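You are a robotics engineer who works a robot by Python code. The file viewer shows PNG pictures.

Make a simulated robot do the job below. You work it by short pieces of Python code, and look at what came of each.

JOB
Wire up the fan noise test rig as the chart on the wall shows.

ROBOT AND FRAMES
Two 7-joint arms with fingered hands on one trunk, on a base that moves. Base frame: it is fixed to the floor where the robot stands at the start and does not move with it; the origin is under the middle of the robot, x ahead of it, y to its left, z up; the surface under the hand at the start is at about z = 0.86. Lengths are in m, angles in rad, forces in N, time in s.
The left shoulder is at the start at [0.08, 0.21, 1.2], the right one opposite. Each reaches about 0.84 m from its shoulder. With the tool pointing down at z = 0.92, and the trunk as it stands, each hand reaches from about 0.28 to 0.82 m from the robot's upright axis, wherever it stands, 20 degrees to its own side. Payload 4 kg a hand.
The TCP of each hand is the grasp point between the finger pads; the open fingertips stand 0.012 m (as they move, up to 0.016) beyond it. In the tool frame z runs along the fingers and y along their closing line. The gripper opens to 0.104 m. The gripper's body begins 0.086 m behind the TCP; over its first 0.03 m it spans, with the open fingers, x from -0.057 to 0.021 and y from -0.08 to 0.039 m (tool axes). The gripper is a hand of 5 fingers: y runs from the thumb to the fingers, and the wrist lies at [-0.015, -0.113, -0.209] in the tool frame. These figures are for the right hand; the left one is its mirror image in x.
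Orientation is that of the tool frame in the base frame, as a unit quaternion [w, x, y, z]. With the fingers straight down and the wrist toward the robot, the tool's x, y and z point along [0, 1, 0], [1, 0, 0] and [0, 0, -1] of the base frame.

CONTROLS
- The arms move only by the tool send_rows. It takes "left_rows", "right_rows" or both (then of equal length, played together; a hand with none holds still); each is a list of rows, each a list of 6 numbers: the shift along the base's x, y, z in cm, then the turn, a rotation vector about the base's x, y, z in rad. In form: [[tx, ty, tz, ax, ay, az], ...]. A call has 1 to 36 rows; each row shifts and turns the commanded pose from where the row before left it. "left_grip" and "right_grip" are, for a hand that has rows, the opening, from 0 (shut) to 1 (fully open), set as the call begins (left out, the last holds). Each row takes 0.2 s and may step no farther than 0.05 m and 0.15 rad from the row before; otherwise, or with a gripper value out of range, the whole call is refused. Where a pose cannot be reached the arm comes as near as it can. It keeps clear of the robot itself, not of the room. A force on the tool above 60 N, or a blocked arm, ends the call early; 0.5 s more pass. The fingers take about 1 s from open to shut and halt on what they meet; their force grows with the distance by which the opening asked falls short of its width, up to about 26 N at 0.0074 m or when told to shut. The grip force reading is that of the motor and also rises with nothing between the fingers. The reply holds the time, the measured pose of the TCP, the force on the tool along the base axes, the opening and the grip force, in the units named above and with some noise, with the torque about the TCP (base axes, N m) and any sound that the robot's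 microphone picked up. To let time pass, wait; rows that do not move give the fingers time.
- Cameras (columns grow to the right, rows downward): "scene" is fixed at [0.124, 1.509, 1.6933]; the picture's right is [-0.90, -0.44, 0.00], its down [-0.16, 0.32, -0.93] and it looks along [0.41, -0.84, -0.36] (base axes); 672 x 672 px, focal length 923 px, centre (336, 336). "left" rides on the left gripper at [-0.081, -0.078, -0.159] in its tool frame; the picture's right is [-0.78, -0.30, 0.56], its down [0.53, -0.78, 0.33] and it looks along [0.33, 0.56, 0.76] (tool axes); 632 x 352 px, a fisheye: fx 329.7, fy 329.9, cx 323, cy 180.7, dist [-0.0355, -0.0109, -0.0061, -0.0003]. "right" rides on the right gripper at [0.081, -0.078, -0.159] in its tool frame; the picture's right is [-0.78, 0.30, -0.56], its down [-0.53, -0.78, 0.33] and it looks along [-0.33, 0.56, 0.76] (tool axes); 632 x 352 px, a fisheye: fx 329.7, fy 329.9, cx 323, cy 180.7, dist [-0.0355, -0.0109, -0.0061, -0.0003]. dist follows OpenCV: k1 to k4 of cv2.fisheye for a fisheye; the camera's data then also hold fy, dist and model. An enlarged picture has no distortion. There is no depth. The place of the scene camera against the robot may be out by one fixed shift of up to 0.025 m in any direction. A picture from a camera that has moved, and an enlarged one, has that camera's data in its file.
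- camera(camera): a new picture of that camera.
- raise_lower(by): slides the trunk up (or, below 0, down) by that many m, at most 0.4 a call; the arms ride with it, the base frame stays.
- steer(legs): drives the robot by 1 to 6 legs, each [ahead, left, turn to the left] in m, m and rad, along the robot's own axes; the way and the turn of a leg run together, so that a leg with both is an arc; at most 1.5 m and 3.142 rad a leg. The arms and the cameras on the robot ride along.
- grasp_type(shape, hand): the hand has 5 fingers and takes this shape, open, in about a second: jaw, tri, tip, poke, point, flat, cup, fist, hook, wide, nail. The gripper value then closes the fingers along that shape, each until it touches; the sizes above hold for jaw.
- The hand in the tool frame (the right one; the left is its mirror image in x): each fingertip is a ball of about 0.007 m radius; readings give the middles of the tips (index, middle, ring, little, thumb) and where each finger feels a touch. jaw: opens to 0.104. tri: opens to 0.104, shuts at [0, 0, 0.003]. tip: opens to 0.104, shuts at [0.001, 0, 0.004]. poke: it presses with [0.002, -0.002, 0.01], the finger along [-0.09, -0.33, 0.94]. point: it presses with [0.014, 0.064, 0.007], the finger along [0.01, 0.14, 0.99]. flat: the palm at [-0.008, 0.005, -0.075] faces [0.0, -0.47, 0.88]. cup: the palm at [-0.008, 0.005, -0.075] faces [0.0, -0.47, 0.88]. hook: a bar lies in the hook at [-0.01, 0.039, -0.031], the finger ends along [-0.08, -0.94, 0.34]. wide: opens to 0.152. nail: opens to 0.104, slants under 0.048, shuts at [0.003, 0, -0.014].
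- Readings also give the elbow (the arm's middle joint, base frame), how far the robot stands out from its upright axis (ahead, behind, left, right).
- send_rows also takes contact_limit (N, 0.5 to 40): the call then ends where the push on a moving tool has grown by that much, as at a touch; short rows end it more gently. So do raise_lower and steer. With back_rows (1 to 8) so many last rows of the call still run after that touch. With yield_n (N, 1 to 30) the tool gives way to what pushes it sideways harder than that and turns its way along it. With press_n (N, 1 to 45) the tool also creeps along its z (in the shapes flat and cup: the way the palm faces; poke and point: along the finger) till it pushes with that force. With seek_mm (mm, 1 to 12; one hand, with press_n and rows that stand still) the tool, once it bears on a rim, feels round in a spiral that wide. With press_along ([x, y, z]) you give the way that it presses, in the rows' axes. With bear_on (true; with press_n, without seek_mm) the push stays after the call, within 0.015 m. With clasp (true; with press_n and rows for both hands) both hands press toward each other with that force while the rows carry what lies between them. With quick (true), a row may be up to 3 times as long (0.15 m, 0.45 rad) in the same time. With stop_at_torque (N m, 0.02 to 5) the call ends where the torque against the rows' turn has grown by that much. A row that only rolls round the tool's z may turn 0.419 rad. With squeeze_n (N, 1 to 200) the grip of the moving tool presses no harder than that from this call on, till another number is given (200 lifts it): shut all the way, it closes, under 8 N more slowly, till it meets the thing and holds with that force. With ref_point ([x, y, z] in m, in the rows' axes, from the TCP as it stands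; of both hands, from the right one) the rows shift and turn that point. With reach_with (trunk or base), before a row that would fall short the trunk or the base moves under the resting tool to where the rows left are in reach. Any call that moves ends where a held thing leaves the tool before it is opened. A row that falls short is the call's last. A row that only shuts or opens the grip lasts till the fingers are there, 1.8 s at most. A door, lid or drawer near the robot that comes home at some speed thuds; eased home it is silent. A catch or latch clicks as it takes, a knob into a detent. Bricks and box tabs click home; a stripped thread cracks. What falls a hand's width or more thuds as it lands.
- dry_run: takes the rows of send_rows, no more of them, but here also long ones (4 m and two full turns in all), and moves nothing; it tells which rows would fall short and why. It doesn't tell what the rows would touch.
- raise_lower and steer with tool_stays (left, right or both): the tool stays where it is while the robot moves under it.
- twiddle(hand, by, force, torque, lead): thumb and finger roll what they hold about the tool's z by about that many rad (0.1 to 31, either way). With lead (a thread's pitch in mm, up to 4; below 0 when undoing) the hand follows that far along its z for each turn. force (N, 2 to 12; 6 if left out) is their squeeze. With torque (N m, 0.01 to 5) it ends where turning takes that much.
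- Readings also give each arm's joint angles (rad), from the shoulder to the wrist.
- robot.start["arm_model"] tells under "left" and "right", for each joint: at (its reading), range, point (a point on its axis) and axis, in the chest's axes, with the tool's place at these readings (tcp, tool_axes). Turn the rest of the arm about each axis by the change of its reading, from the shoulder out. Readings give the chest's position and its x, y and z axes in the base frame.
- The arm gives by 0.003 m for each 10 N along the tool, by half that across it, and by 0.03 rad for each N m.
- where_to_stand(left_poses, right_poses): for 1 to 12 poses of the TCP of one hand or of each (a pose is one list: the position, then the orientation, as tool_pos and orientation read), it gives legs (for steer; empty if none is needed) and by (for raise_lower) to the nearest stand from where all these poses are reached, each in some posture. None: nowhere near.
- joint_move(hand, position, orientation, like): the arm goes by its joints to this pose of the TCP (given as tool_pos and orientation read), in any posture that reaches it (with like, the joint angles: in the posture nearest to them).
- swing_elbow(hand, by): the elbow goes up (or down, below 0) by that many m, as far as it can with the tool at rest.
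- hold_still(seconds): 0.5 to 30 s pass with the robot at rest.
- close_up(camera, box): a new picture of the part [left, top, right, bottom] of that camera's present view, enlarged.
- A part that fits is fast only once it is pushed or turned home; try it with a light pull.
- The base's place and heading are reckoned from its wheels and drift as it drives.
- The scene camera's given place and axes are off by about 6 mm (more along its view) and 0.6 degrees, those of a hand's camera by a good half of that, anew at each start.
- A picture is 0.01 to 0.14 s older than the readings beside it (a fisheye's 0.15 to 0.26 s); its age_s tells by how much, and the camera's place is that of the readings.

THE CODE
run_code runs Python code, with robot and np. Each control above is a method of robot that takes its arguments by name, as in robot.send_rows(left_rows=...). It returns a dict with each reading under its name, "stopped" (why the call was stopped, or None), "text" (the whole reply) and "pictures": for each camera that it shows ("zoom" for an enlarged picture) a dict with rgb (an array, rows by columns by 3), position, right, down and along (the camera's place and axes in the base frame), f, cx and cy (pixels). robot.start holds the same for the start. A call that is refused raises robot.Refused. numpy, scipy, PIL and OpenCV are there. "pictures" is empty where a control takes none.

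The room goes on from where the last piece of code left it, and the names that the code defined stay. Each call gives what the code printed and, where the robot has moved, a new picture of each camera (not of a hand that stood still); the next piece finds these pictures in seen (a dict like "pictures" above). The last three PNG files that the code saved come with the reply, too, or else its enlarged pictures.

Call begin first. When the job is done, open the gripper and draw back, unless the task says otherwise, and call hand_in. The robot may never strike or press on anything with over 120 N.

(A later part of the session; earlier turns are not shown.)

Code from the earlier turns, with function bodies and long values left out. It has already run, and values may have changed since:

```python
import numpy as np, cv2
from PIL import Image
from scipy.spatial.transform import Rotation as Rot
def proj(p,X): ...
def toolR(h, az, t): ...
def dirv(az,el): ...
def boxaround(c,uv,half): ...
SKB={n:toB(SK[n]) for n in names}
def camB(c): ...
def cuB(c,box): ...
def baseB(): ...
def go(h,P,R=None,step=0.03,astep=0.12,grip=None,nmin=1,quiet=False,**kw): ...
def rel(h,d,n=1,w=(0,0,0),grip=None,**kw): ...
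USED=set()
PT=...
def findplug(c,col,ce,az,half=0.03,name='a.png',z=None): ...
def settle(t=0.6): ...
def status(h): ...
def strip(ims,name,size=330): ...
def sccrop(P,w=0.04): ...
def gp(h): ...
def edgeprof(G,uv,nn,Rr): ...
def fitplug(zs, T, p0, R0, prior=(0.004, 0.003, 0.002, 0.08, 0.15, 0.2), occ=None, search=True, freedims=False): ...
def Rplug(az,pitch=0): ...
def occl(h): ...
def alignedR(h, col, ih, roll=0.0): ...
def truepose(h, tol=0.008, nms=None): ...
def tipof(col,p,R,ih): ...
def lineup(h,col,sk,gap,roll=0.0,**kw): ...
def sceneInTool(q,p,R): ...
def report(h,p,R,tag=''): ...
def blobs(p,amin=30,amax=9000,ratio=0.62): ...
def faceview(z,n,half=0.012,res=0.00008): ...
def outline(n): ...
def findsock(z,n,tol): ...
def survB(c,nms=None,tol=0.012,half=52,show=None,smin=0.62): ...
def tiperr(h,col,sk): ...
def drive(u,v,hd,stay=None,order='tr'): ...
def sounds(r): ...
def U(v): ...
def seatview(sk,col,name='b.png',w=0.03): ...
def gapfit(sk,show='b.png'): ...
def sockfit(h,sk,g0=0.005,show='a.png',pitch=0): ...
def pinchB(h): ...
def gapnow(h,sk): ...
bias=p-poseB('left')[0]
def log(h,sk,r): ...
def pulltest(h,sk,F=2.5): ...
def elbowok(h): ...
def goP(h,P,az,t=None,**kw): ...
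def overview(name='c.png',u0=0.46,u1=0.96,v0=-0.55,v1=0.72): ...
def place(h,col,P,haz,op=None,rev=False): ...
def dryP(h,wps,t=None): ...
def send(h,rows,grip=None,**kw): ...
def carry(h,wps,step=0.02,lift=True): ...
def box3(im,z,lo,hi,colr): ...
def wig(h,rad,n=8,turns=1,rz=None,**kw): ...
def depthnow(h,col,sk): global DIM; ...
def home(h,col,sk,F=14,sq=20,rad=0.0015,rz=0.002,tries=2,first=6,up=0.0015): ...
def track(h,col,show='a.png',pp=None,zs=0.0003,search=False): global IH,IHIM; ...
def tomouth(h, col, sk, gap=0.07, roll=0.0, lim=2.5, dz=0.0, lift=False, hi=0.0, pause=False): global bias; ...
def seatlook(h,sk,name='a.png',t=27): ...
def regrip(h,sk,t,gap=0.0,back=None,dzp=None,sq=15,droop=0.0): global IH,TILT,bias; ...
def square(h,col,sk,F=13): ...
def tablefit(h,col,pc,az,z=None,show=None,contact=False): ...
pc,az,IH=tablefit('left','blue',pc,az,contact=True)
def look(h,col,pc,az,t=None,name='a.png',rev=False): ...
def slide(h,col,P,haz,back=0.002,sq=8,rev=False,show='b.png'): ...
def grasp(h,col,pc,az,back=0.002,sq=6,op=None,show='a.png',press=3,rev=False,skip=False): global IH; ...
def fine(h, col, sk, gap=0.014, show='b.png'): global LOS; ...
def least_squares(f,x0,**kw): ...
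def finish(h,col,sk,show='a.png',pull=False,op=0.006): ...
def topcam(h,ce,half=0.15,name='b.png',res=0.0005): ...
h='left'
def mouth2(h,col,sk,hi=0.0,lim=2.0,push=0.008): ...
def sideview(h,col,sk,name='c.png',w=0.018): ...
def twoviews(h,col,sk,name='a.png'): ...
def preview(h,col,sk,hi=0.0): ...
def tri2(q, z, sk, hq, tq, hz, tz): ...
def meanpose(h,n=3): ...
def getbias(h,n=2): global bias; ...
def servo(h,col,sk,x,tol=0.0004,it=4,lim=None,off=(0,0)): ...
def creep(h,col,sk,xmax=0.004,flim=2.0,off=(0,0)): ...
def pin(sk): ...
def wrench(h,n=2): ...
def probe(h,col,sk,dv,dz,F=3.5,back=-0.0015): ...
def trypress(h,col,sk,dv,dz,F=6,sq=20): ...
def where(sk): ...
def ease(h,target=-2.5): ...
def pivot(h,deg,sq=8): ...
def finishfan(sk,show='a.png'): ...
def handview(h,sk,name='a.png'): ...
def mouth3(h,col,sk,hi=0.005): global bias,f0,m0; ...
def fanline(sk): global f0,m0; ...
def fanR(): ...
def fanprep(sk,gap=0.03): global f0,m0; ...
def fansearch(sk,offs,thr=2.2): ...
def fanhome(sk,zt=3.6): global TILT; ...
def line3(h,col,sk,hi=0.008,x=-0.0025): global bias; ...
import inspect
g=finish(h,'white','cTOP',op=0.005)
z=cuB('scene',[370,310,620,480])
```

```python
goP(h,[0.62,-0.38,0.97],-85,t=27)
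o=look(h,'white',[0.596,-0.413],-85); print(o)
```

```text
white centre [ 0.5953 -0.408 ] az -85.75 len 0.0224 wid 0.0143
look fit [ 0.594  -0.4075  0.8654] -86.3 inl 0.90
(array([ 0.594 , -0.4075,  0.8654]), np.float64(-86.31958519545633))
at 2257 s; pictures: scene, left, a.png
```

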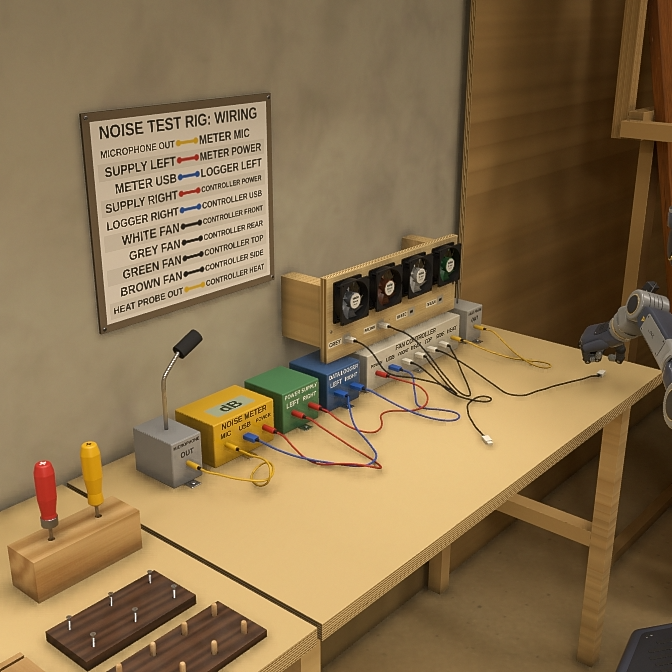

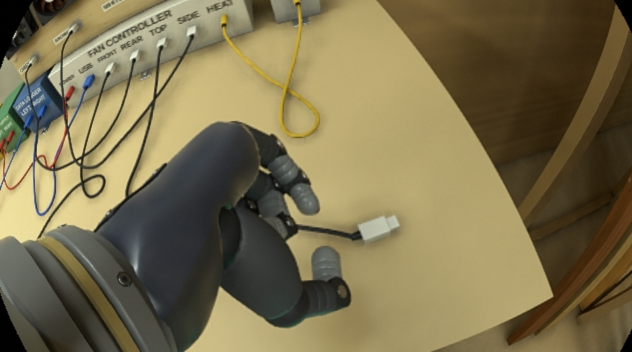

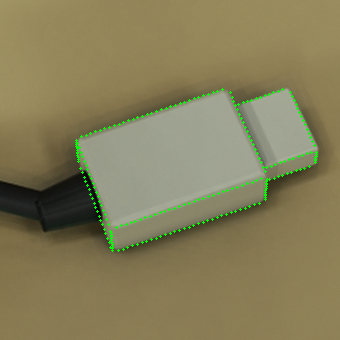

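```python
pc,az=grasp(h,'white',*o,back=0.005,sq=10,show='b.png')
```

```text
tips mid [ 0.5954 -0.4029  0.8691] want [ 0.5937 -0.4025  0.8683]
tablefit [ 0.5925 -0.4092  0.8653] -86.1 inl 0.82 rel. pinch mm [ 4.4 -1.4 -4.5]
left open 0.0081 grip 9.4 tips [-0.0047, 0.0101, -0.0134] [-0.003, -0.0144, -0.0154] touch [[-0.002, 0.005, -0.0095], None, None, None, [-0.0015, -0.009, -0.0123]] F [-0.3  0.3  4. ]
tablefit [ 0.5956 -0.4099  0.8655] -88.8 inl 0.79 rel. pinch mm [ 6.   0.2 -3.3]
 front (fwd,left,up) mm [17.  -0.6 -3.4] yaw -2.4 pitch -0.4 roll -0.5
at 2267 s; pictures: scene, left, b.png
```

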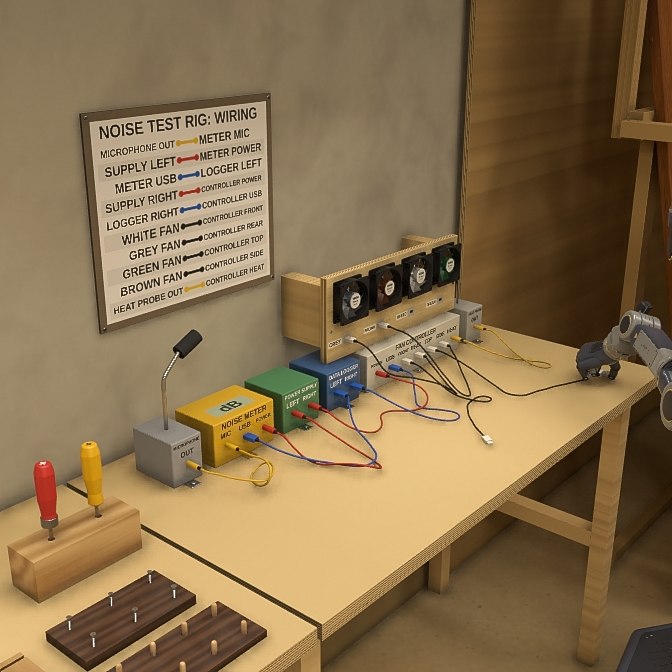

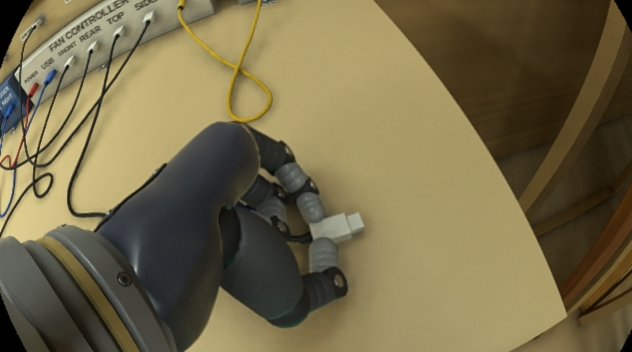

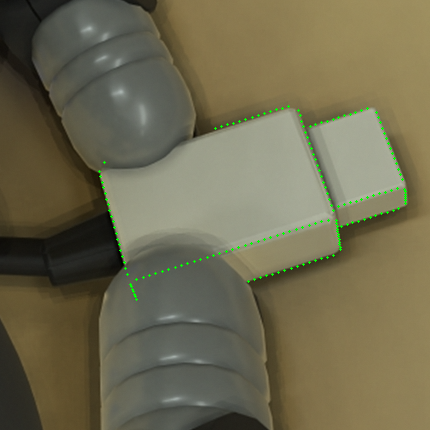

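```python
ok=carry(h,[([0.61,-0.39,0.91],-80),([0.70,-0.33,0.97],-35),([0.82,-0.2985,0.997],0)])
settle(0.5); status(h)
if ok:
    track(h,'white',search=True,show='a.png')
```

```text
carried, opening 0.0077
left open 0.0077 grip 4.5 tips [-0.0031, 0.0107, -0.0131] [-0.0022, -0.0142, -0.0143] touch [[-0.002, 0.0064, -0.012], None, None, None, [-0.002, -0.0079, -0.0132]] F [ 0.2  0.4 -0.7]
track inl 0.80 front (fwd,left,up) mm [16.4 -0.8 -3.7] yaw -3.6 pitch -0.4 roll -2.6
at 2273 s; pictures: scene, left, a.png
```

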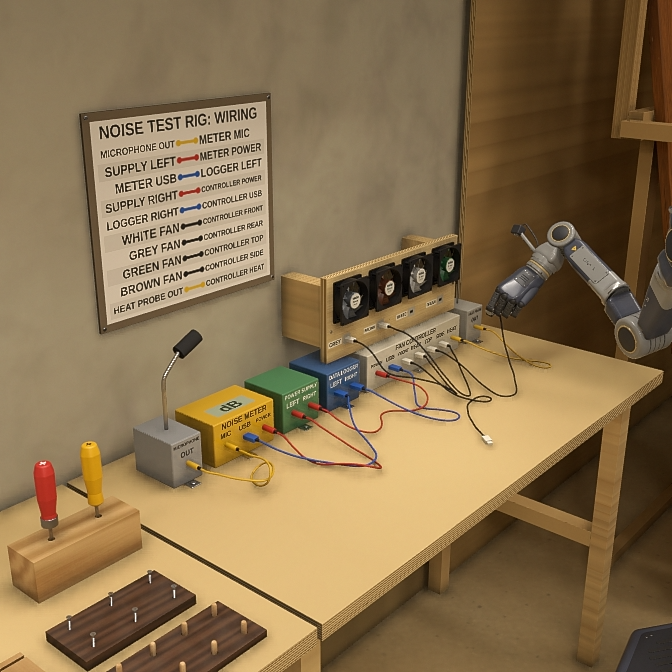

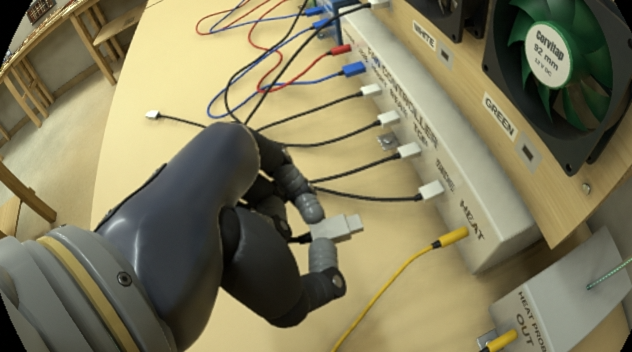

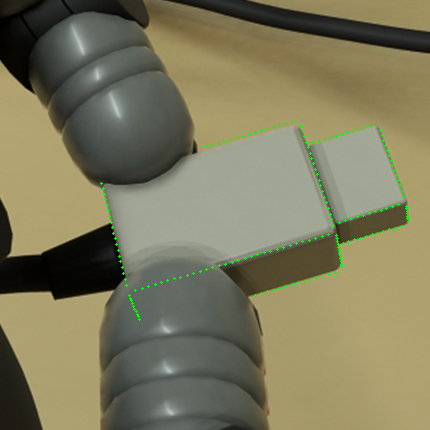

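```python
sk='GREEN'
rel(h,[0,0,0],n=3,grip=0.0,squeeze_n=13); status(h)
print(SKB['probe'], camB(h)['position'], pinchB(h))
z=cuB('scene',[420,220,540,340]); Image.fromarray(z['rgb']).save('b.png')
for zz in (0.95,1.0,1.05,1.1): print(zz,proj(z,np.array([0.975,SKB['probe'][1],zz])))
Rn=fanR(); go(h,SKB[sk]-[0.098,0,0]-tipof('white',np.zeros(3),Rn,IH),Rn,step=0.015); settle(0.5); getbias(h,1); print(bias)
```

```text
left open 0.0066 grip 6.0 tips [-0.0027, 0.01, -0.0121] [-0.0022, -0.0142, -0.0143] touch [[-0.002, 0.0065, -0.0112], None, None, None, [-0.0008, -0.0079, -0.013]] F [-0.2  0.3 -0.5]
[ 0.9407 -0.4084  0.9013] [ 0.8219 -0.3802  1.1722] [ 0.8195 -0.2986  0.9979]
0.95 [247.2314 478.6156]
1.0 [252.9227 374.0353]
1.05 [258.6998 267.879 ]
1.1 [264.5645 160.1106]
truepose ['WHITE', 'GREEN'] shift mm [-0.2 -1.  -0.8] vs tcp reading [ 0.8 -0.2 -0.5] maxres 0.38
bias [ 0.8 -0.2 -0.5]
[ 0.0008 -0.0002 -0.0005]
at 2276 s; pictures: scene, left, b.png
```

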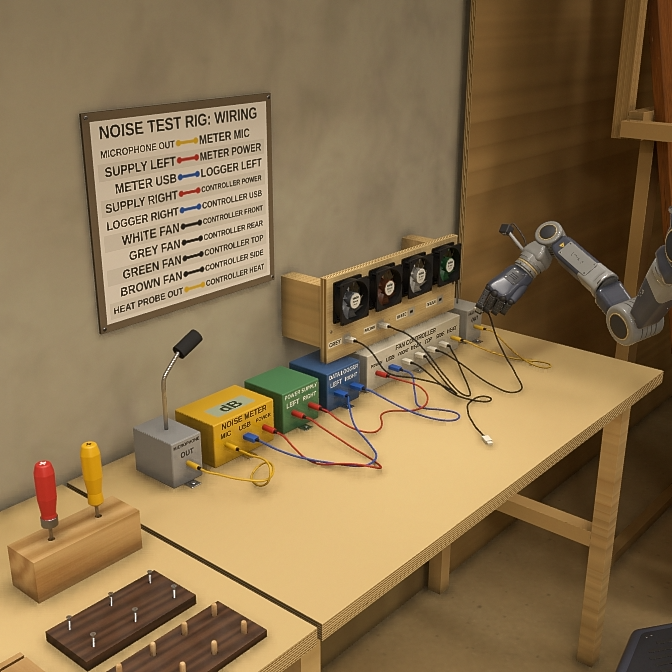

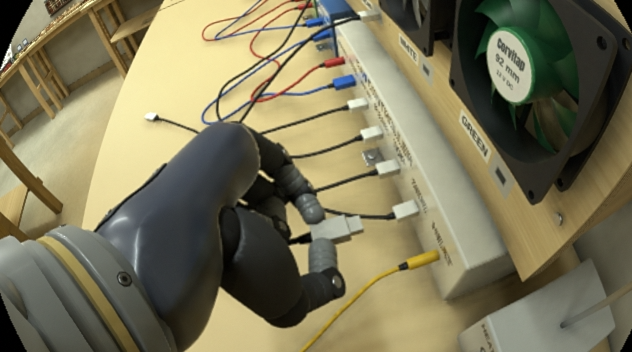

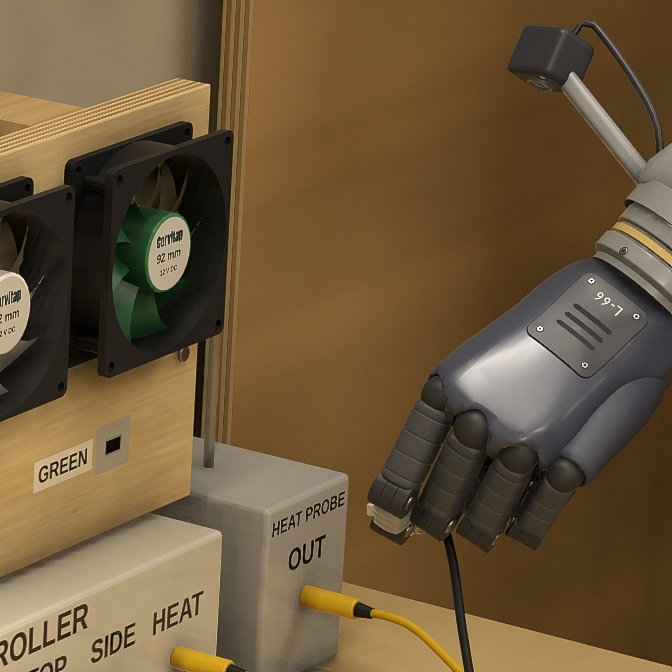

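```python
ok=fansearch(sk,[(1.7,-0.3)]); print(ok); status(h)
```

```text
track inl 0.80 front (fwd,left,up) mm [16.3 -0.9 -5.2] yaw -4.1 pitch -1.6 roll -3.5
servo 2 [-1.4  2.  -0.6]
try 1.7 -0.3 touch [-0.5  3.6 -0.7] [-5.   2.1 -1.3] -> tip [ 2.4  1.5 -0.8] F [-6.2 -0.3  0.6] depth0 0.4 contact v -6.1 []
False
left open 0.0067 grip 17.6 tips [-0.0051, 0.0103, -0.0131] [-0.0022, -0.0142, -0.0143] touch [[-0.0008, 0.0051, -0.009], None, None, None, [-0.0013, -0.0093, -0.0095]] F [-5.6 -0.4  0.3]
at 2286 s; pictures: scene, left, a.png
```

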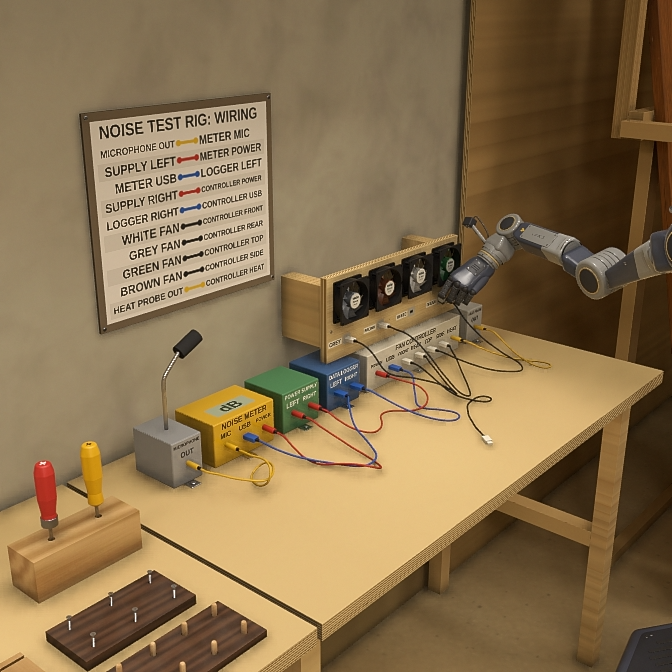

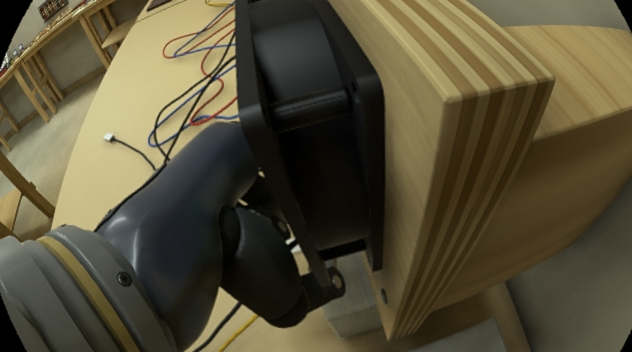

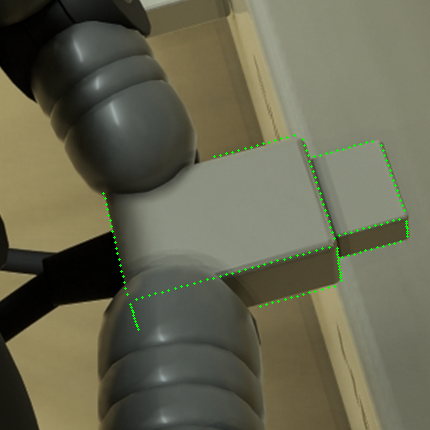

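```python
where(sk)
im=sccrop(SKB[sk]-[0.005,0,0],22); Image.fromarray(im if isinstance(im,np.ndarray) else im['rgb']).save('b.png')
```

```text
[-22.    1.1   4.5] [-6.5 -0.5  0.6] contact v -3.4 z 3.7
at 2287 s; pictures: scene, b.png
```

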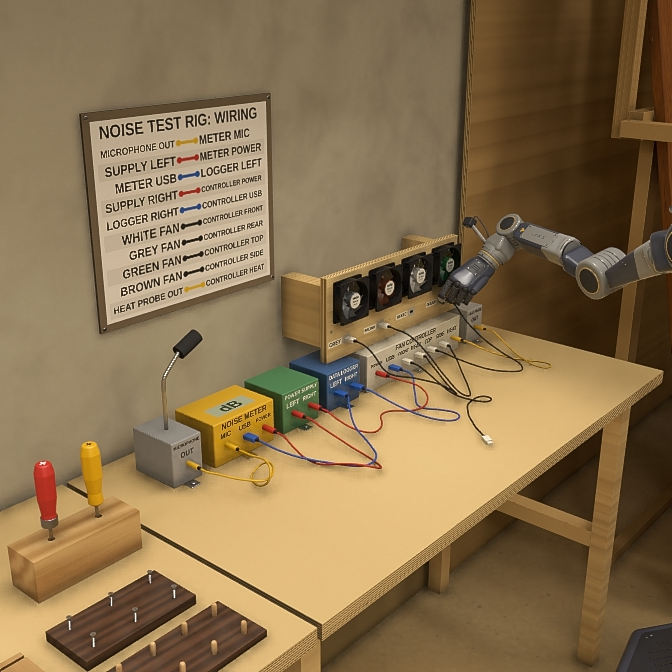

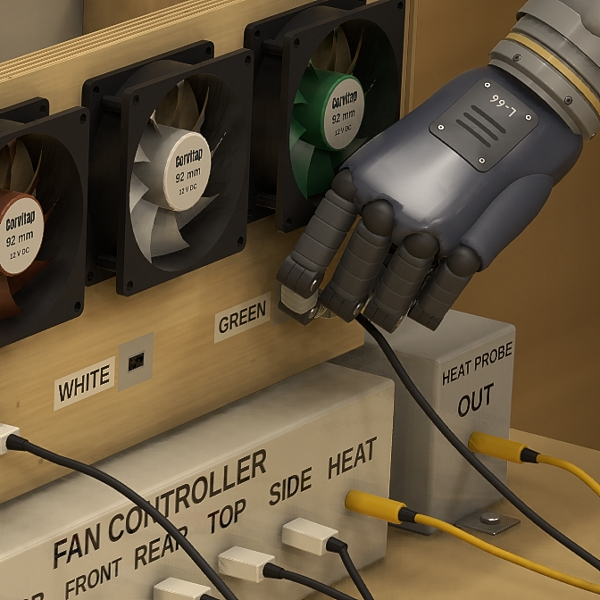

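```python
ok=fansearch(sk,[(2.7,-1.6)]); print(ok); where(sk); status(h)
```

```text
track inl 0.52 front (fwd,left,up) mm [16.4 -0.4 -4.5] yaw -1.7 pitch -9.3 roll 0.4
servo 1 [-2.3  2.7 -1.2]
try 2.7 -1.6 touch [-0.   1.3 -1.5] [-0.6 -0.2  0.1] -> tip [ 3.5  1.2 -1.7] F [-5.3  0.1  0.4] depth0 1.8 contact v 3.8 []
False
[-20.9  -0.3   3.3] [-5.4 -0.1  0.6] contact v 2.9 z -7.1
left open 0.0063 grip 17.7 tips [-0.0035, 0.0101, -0.0128] [-0.0019, -0.0124, -0.0154] touch [[-0.0008, 0.0059, -0.0098], None, None, None, [-0.0009, -0.0082, -0.0129]] F [-4.4  1.1  1.8]
at 2297 s; pictures: scene, a.png
```

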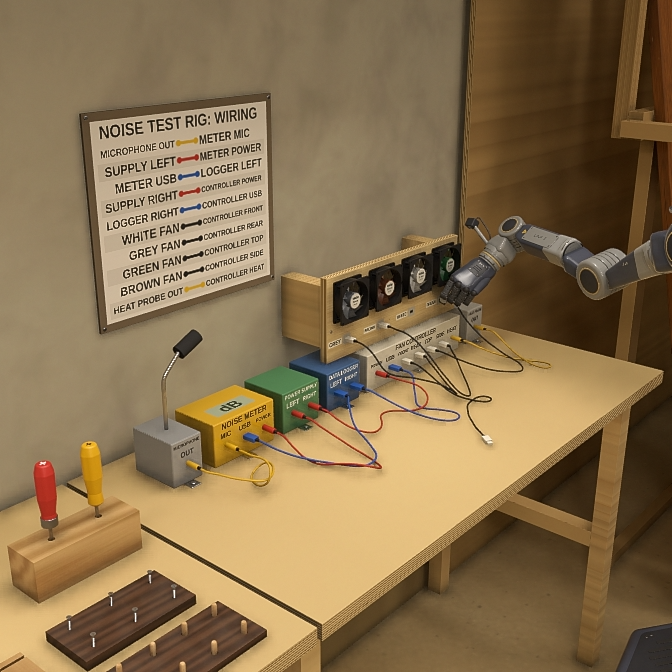

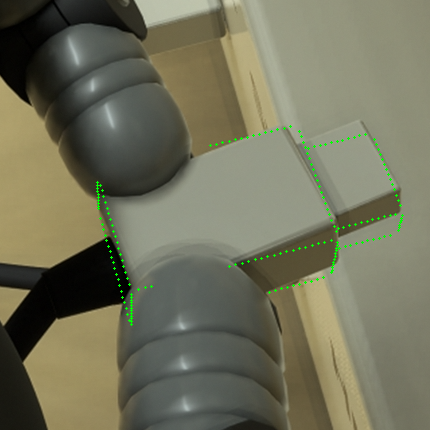

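```python
rel(h,[-0.008,0,0],n=2); rel(h,[-0.025,0,0],n=2); settle(0.5)
track(h,'white',search=True,show='a.png',zs=0.0006,pp=0.1); status(h)
track(h,'white',search=False,show='b.png',zs=0.0006,pp=0.1)
```

```text
track inl 0.77 front (fwd,left,up) mm [15.8 -0.5 -6.4] yaw -2.8 pitch -4.1 roll -4.9
left open 0.0064 grip 8.1 tips [-0.0036, 0.0098, -0.0137] [-0.0036, -0.0141, -0.0151] touch [[-0.0034, 0.0053, -0.0131], None, None, None, [-0.0025, -0.0089, -0.0134]] F [-0.6 -0.9  0. ]
track inl 0.81 front (fwd,left,up) mm [15.8 -0.2 -7. ] yaw -2.6 pitch -4.2 roll -5.2
at 2300 s; pictures: scene, left, a.png, b.png
```

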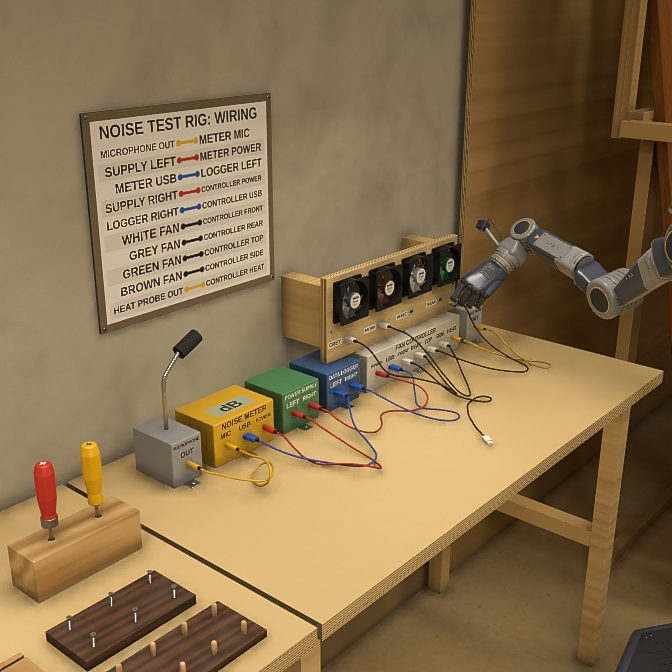

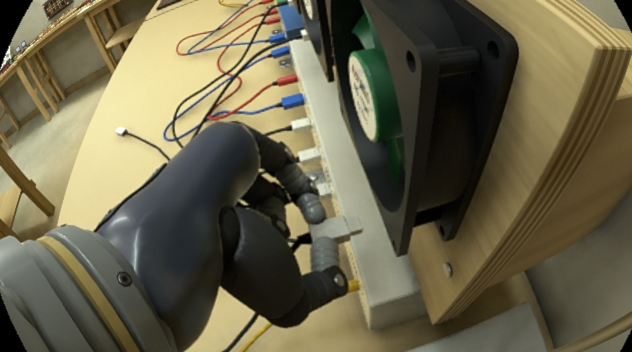

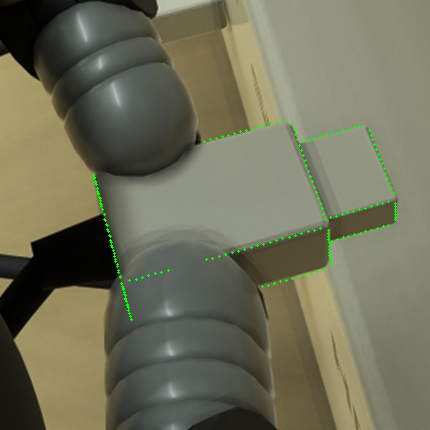

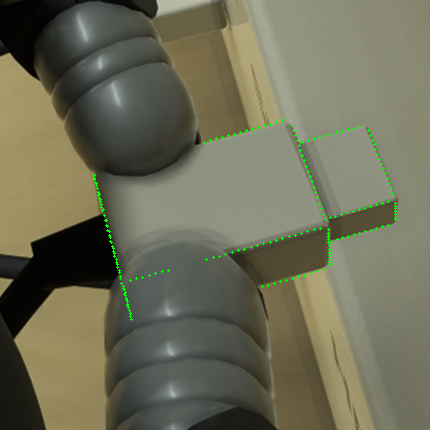

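```python
rel(h,[-0.03,0,0],n=2)
ok=carry(h,[([0.80,-0.29,0.97],0),([0.73,-0.275,0.90],0)],lift=False,step=0.015)
settle(0.5); status(h)
z=cuB('scene',[410,290,590,440]); Image.fromarray(z['rgb']).save('b.png')
```

```text
carried, opening 0.0068
left open 0.0068 grip 8.0 tips [-0.0036, 0.0098, -0.0137] [-0.0035, -0.0149, -0.0144] touch [[-0.0038, 0.0041, -0.0126], None, None, None, [-0.0031, -0.0094, -0.0138]] F [-0.5  0.3 -0.2]
at 2305 s; pictures: scene, left, b.png
```

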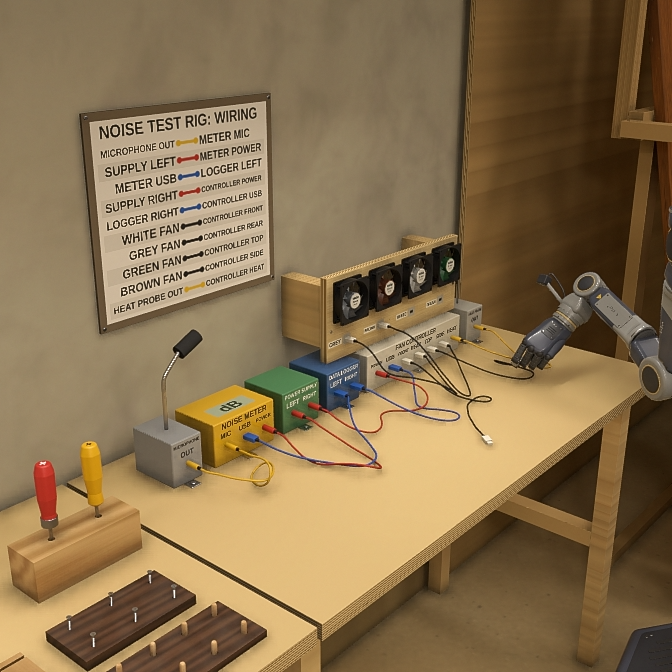

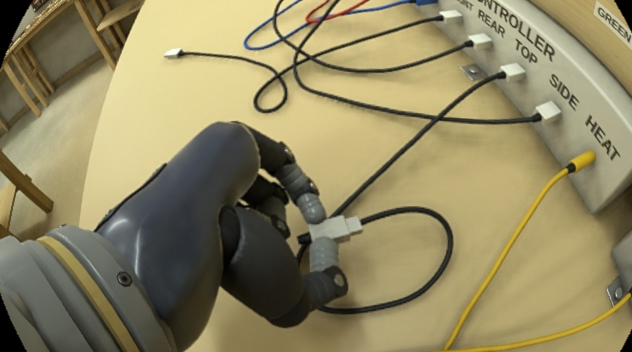

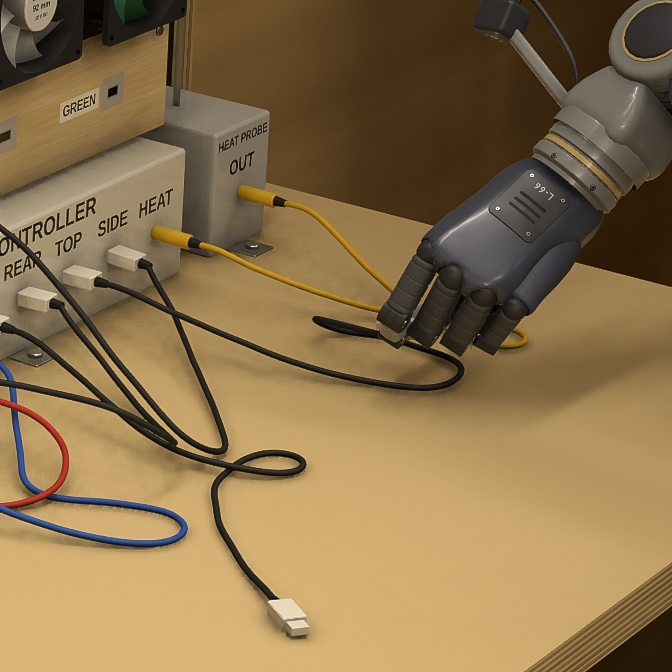

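```python
dryP(h,[([0.68,-0.33,0.92],-40),([0.60,-0.42,0.90],-100),([0.59,-0.44,0.866],-105)])
ok=carry(h,[([0.68,-0.33,0.92],-40),([0.61,-0.40,0.905],-95),([0.59,-0.44,0.89],-105)],lift=False,step=0.015)
settle(0.5); status(h); elbowok(h)
z=cuB('scene',[440,290,640,450]); Image.fromarray(z['rgb']).save('b.png')
```

```text
8 every row is in reach
carried, opening 0.0068
left open 0.0068 grip 7.8 tips [-0.0036, 0.0098, -0.0137] [-0.0035, -0.0149, -0.0144] touch [[-0.0025, 0.0046, -0.0126], None, None, None, [-0.0021, -0.0091, -0.0142]] F [-0.  -1.1 -0.5]
at 2310 s; pictures: scene, left, b.png
```

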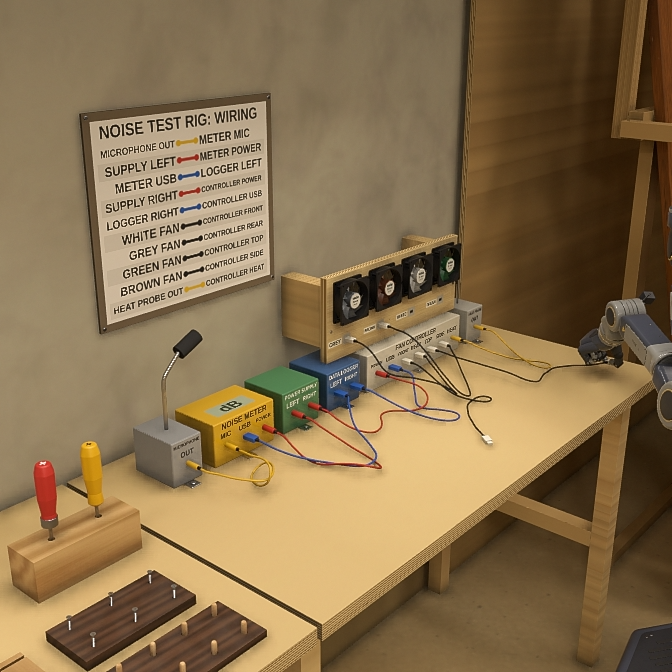

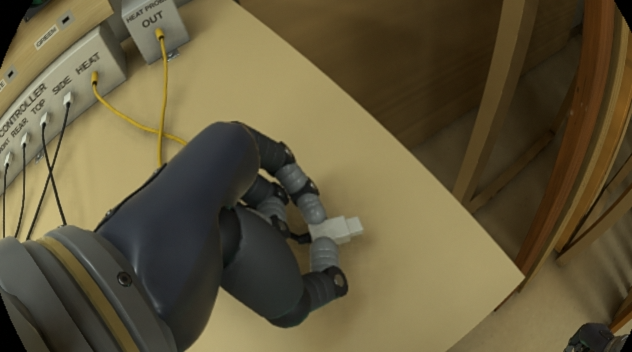

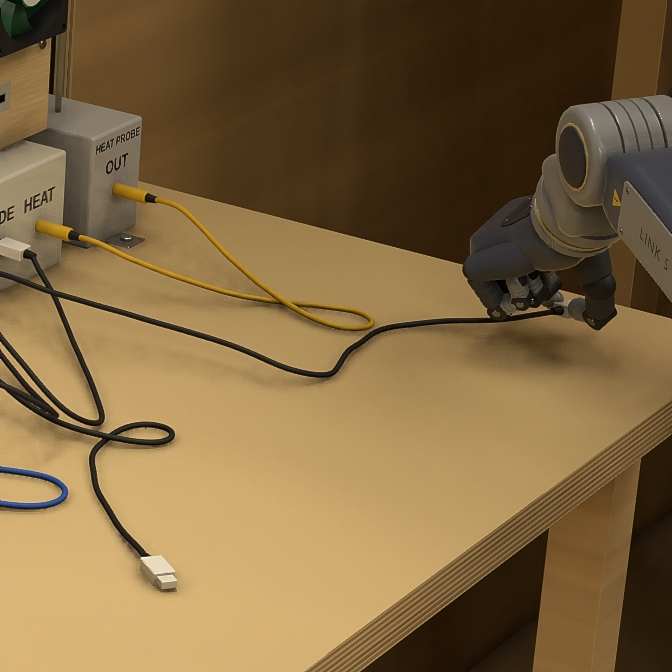

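```python
dryP(h,[([0.59,-0.44,0.89],-130),([0.59,-0.44,0.866],-130)])
ok=carry(h,[([0.59,-0.44,0.89],-130)],lift=False,step=0.015); elbowok(h)
o=place(h,'white',[0.588,-0.442],-130); print(o); status(h)
z=cuB('scene',[520,310,660,420]); Image.fromarray(z['rgb']).save('b.png')
```

```text
3 every row is in reach
carried, opening 0.0068
tablefit [ 0.5896 -0.4441  0.8656] -146.9 inl 0.52 rel. pinch mm [ 1.4  3.8 -5.2]
(array([ 0.5896, -0.4441,  0.8656]), np.float64(-146.85847695456368))
left open 0.0244 grip 0.0 tips [-0.0032, 0.0194, -0.014] [-0.0027, -0.0202, -0.0155] touch None F [-0.5 -0.1  0.6]
at 2316 s; pictures: scene, left, b.png
```

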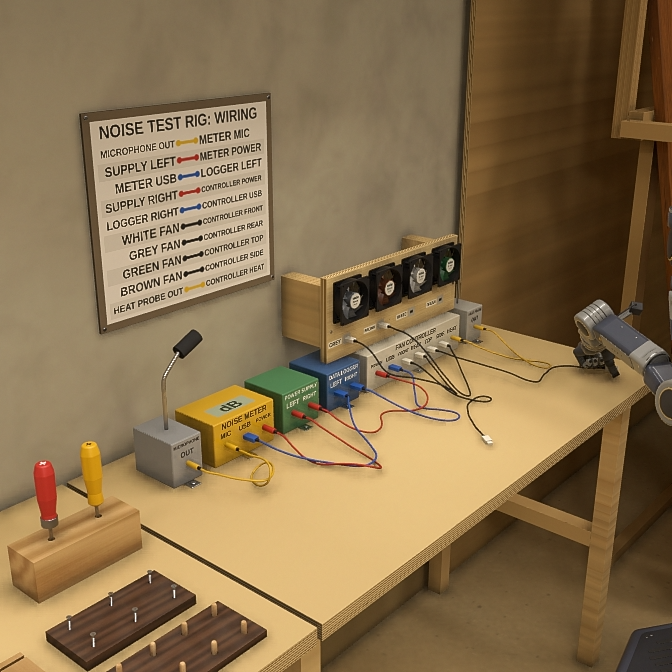

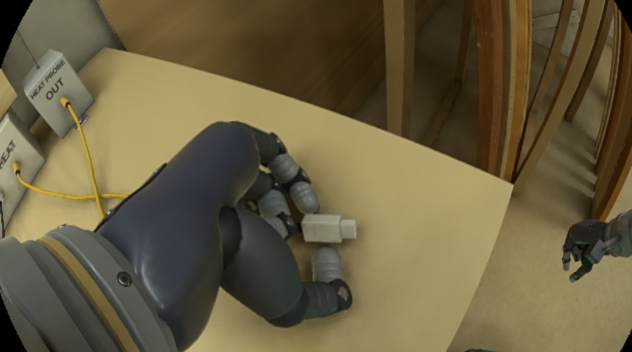

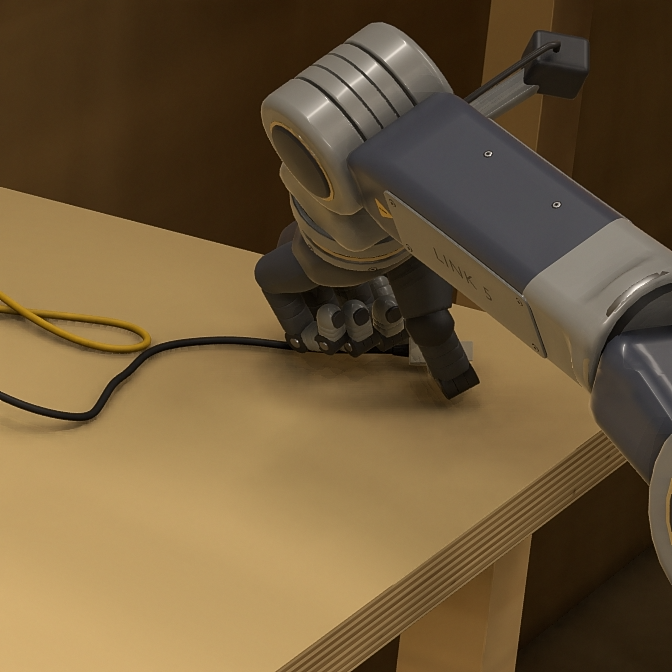

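```python
a=cuB(h,boxaround(h,proj(camB(h),np.array([0.5896,-0.4441,0.8656])),53))
rel(h,[0,0,0.03],n=5); settle(0.5)
b=cuB(h,boxaround(h,proj(camB(h),np.array([0.5896,-0.4441,0.8656])),53))
z=cuB('scene',[520,310,660,420]); strip([a,b,z],'b.png',450)
```

```text
at 2318 s; pictures: scene, left, b.png
```

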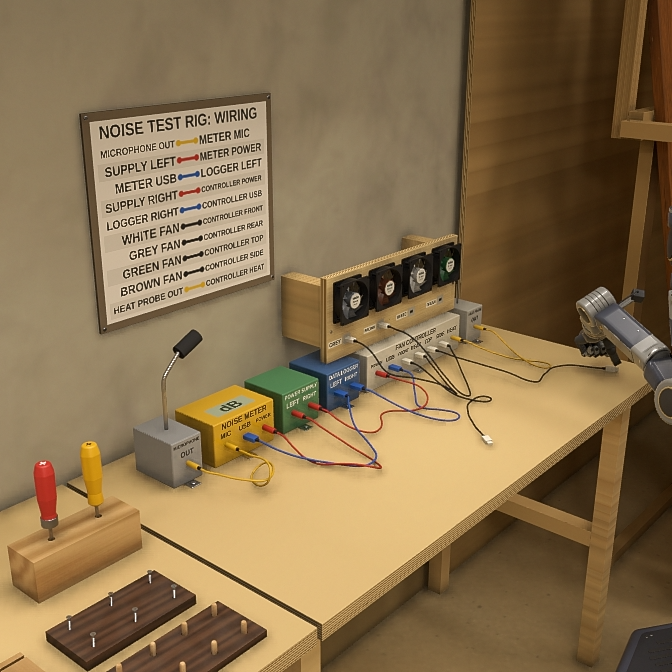

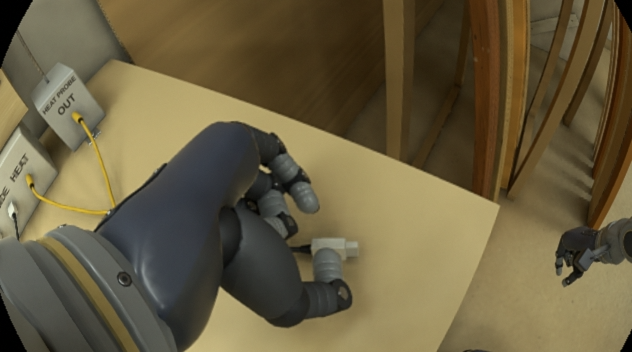

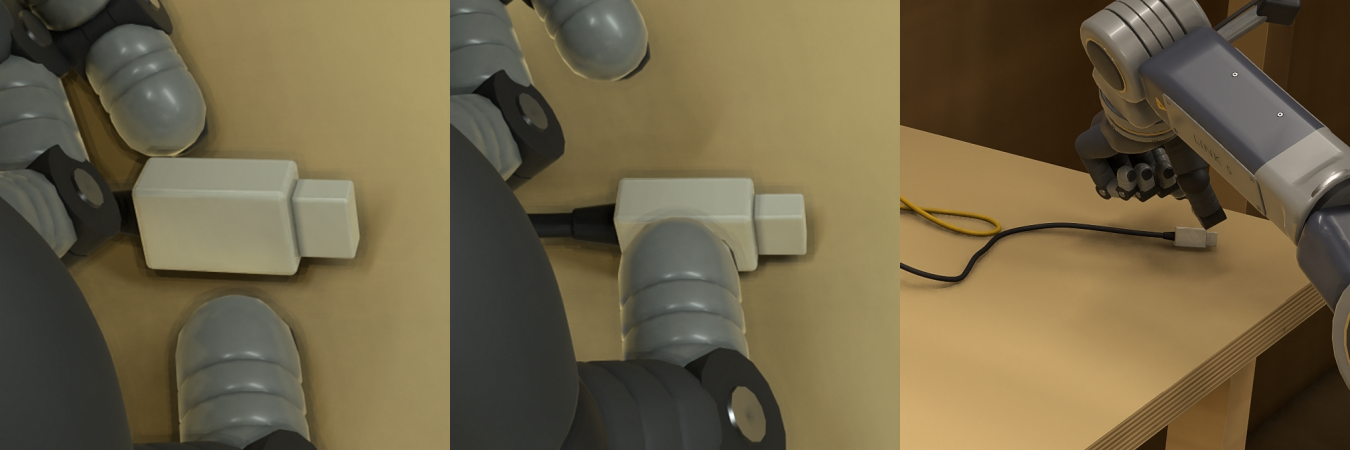

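```python
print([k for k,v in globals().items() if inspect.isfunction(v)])
print(PT)
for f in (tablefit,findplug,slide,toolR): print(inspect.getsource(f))
rel(h,[0,0,0.03],n=2)
o=look(h,'whiteS',[0.5896,-0.4441],-144); print(o)
```

```text
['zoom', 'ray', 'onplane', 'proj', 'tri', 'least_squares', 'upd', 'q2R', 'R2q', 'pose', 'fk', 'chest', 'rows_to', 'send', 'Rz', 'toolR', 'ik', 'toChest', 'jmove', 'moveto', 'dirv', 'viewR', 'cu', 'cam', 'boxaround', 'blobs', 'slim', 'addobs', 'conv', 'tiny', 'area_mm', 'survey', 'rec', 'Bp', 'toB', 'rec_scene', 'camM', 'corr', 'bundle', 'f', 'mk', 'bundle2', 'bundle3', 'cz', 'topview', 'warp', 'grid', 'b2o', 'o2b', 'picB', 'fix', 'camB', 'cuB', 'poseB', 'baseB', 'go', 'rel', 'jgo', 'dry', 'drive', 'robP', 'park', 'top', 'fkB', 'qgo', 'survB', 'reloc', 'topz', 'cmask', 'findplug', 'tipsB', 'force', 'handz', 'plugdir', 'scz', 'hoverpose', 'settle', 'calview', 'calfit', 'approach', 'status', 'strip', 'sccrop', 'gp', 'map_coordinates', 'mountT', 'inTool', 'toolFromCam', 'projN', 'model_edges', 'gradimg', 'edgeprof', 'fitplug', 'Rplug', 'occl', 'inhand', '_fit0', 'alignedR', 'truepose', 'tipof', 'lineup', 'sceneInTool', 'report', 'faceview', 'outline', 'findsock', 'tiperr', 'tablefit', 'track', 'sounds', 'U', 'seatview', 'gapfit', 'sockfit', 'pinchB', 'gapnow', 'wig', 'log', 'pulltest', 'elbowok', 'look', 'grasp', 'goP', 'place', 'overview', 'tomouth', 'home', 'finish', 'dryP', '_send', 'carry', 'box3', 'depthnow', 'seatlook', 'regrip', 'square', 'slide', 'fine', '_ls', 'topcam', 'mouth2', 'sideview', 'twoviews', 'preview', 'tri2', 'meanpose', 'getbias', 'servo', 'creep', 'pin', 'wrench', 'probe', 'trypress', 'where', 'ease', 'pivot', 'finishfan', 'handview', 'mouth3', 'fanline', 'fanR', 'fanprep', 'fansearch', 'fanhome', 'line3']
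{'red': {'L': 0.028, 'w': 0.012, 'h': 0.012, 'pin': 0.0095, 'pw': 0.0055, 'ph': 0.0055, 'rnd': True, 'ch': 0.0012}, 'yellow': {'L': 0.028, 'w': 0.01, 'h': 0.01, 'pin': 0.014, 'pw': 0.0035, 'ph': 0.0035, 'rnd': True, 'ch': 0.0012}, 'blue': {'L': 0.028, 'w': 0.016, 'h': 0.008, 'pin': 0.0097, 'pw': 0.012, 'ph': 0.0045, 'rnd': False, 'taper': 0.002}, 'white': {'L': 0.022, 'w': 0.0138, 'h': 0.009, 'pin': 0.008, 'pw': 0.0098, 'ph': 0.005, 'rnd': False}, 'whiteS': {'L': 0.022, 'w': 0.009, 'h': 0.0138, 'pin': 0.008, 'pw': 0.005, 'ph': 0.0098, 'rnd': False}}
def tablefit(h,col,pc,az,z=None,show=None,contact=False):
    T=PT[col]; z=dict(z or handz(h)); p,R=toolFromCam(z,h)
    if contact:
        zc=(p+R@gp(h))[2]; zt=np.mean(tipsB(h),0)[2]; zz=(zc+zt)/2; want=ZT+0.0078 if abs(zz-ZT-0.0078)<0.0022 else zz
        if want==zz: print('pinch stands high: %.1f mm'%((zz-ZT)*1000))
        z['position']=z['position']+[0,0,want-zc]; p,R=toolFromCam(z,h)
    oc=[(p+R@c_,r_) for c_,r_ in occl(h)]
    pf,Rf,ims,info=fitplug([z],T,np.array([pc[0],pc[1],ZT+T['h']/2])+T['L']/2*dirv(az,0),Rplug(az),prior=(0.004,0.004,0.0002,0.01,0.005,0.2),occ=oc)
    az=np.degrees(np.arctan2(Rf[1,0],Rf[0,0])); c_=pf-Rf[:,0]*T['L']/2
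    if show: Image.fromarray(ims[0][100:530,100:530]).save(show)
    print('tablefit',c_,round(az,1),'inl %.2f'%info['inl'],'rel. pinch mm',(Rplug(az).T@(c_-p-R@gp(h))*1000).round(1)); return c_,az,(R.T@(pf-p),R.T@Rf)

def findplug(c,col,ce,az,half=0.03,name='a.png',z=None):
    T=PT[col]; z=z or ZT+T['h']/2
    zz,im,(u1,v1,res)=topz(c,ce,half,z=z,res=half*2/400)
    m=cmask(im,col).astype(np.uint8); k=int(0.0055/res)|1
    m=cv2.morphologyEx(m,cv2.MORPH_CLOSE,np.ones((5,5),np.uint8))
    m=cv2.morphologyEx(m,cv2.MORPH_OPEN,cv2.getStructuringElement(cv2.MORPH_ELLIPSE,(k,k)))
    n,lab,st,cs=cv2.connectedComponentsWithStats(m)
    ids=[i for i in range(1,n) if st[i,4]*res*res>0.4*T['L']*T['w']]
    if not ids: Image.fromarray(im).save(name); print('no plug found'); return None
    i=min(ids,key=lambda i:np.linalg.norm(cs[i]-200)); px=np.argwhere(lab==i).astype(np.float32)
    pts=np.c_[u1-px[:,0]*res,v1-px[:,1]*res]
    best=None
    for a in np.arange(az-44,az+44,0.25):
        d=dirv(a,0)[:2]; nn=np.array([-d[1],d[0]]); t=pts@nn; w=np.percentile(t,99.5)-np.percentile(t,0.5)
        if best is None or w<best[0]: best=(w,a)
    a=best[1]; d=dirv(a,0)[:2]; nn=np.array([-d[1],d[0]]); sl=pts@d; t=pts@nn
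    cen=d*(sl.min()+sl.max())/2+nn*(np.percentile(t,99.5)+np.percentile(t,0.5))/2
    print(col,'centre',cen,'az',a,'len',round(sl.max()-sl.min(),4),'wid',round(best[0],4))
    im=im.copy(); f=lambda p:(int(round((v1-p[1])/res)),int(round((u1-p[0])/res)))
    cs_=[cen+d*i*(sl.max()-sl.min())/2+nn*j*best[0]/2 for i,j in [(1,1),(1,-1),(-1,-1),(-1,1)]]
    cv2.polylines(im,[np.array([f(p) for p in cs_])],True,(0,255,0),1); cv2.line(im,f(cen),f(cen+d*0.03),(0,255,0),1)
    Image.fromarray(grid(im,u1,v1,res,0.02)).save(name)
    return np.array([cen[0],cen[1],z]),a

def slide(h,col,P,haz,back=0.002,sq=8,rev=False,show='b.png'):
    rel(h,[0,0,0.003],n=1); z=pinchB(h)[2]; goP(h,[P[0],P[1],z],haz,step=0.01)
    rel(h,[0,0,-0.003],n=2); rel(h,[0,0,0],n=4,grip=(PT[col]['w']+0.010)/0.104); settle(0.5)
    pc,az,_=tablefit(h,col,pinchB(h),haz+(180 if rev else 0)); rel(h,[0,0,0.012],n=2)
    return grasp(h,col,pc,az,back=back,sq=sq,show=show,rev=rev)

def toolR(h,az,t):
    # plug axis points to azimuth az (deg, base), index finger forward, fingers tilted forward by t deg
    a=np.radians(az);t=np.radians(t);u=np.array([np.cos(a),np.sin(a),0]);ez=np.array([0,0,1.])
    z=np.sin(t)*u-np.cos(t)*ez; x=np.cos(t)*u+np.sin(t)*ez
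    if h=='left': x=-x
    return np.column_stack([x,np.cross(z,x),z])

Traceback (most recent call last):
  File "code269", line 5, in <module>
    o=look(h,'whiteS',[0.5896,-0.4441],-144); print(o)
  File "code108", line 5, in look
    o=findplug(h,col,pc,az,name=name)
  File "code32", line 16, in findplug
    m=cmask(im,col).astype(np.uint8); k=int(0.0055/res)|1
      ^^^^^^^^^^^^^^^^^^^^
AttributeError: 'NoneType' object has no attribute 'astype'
at 2321 s; pictures: scene, left, 3786_zoom.png
```

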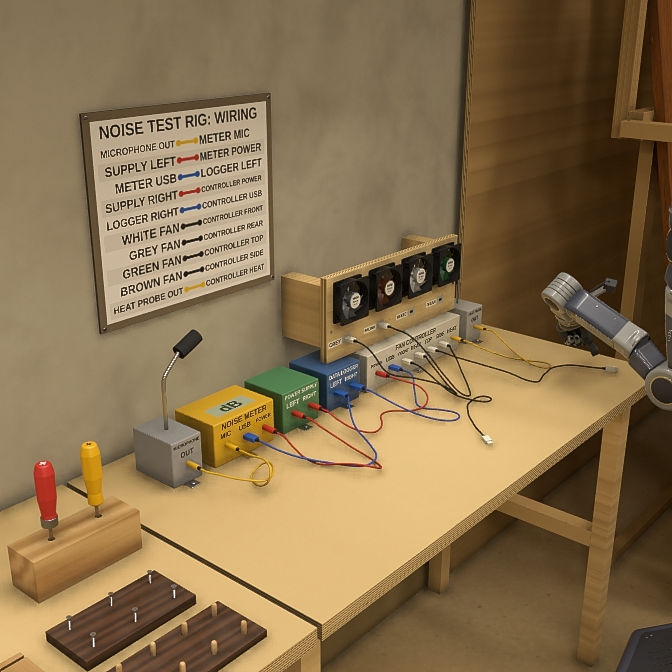

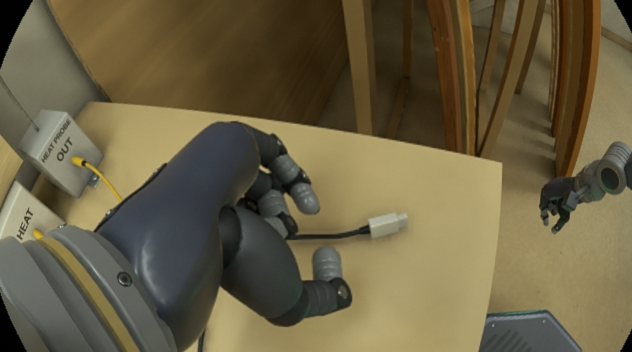

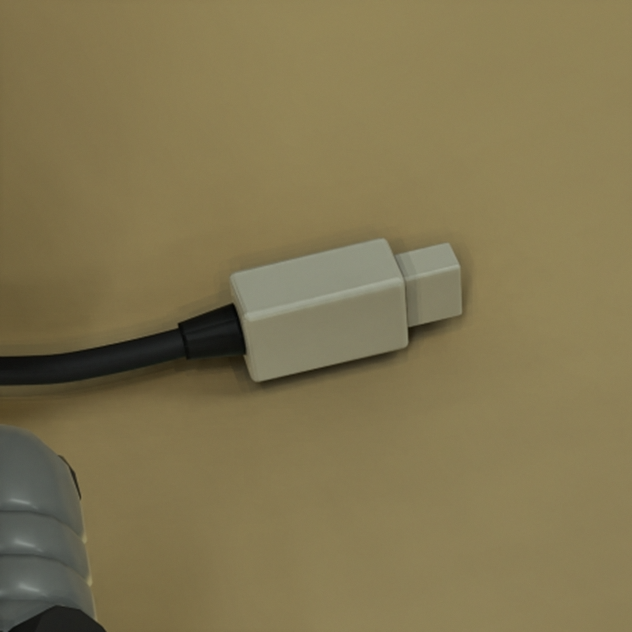

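```python
z=cuB(h,boxaround(h,proj(camB(h),np.array([0.5896,-0.4441,0.868])),53))
pc,az,_=tablefit(h,'whiteS',[0.587,-0.4441],-143,z=z,show='a.png')
print(gp(h))
```

```text
tablefit [ 0.5869 -0.444   0.8679] -151.2 inl 0.74 rel. pinch mm [ 44.3  21.9 -60.2]
[-0.003   0.     -0.0147]
at 2321 s; pictures: a.png
```

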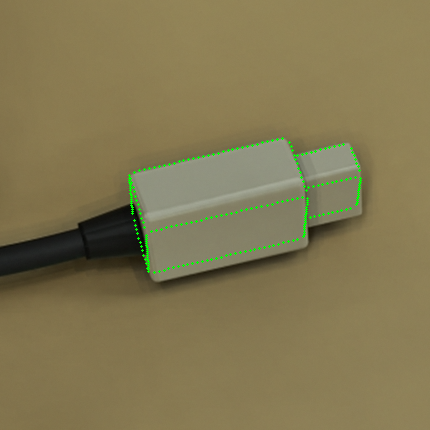

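```python
T=PT['whiteS']
pf,Rf,ims,info=fitplug([z],T,pc+T['L']/2*dirv(az,0),Rplug(az)@Rot.from_rotvec([-0.2,0,0]).as_matrix(),prior=(0.004,0.004,0.001,0.3,0.05,0.2))
print(pf-Rf[:,0]*T['L']/2,np.degrees(np.arctan2(Rf[1,0],Rf[0,0])),'roll',np.degrees(np.arcsin(Rf[2,1])),'pitch',np.degrees(np.arcsin(Rf[2,0])),info['inl'])
Image.fromarray(ims[0][100:530,100:530]).save('a.png')
```

```text
[ 0.5866 -0.4443  0.8662] -152.22607787909305 roll -13.633851003073651 pitch 3.412838260972919 0.7863247863247863
at 2321 s; pictures: a.png
```

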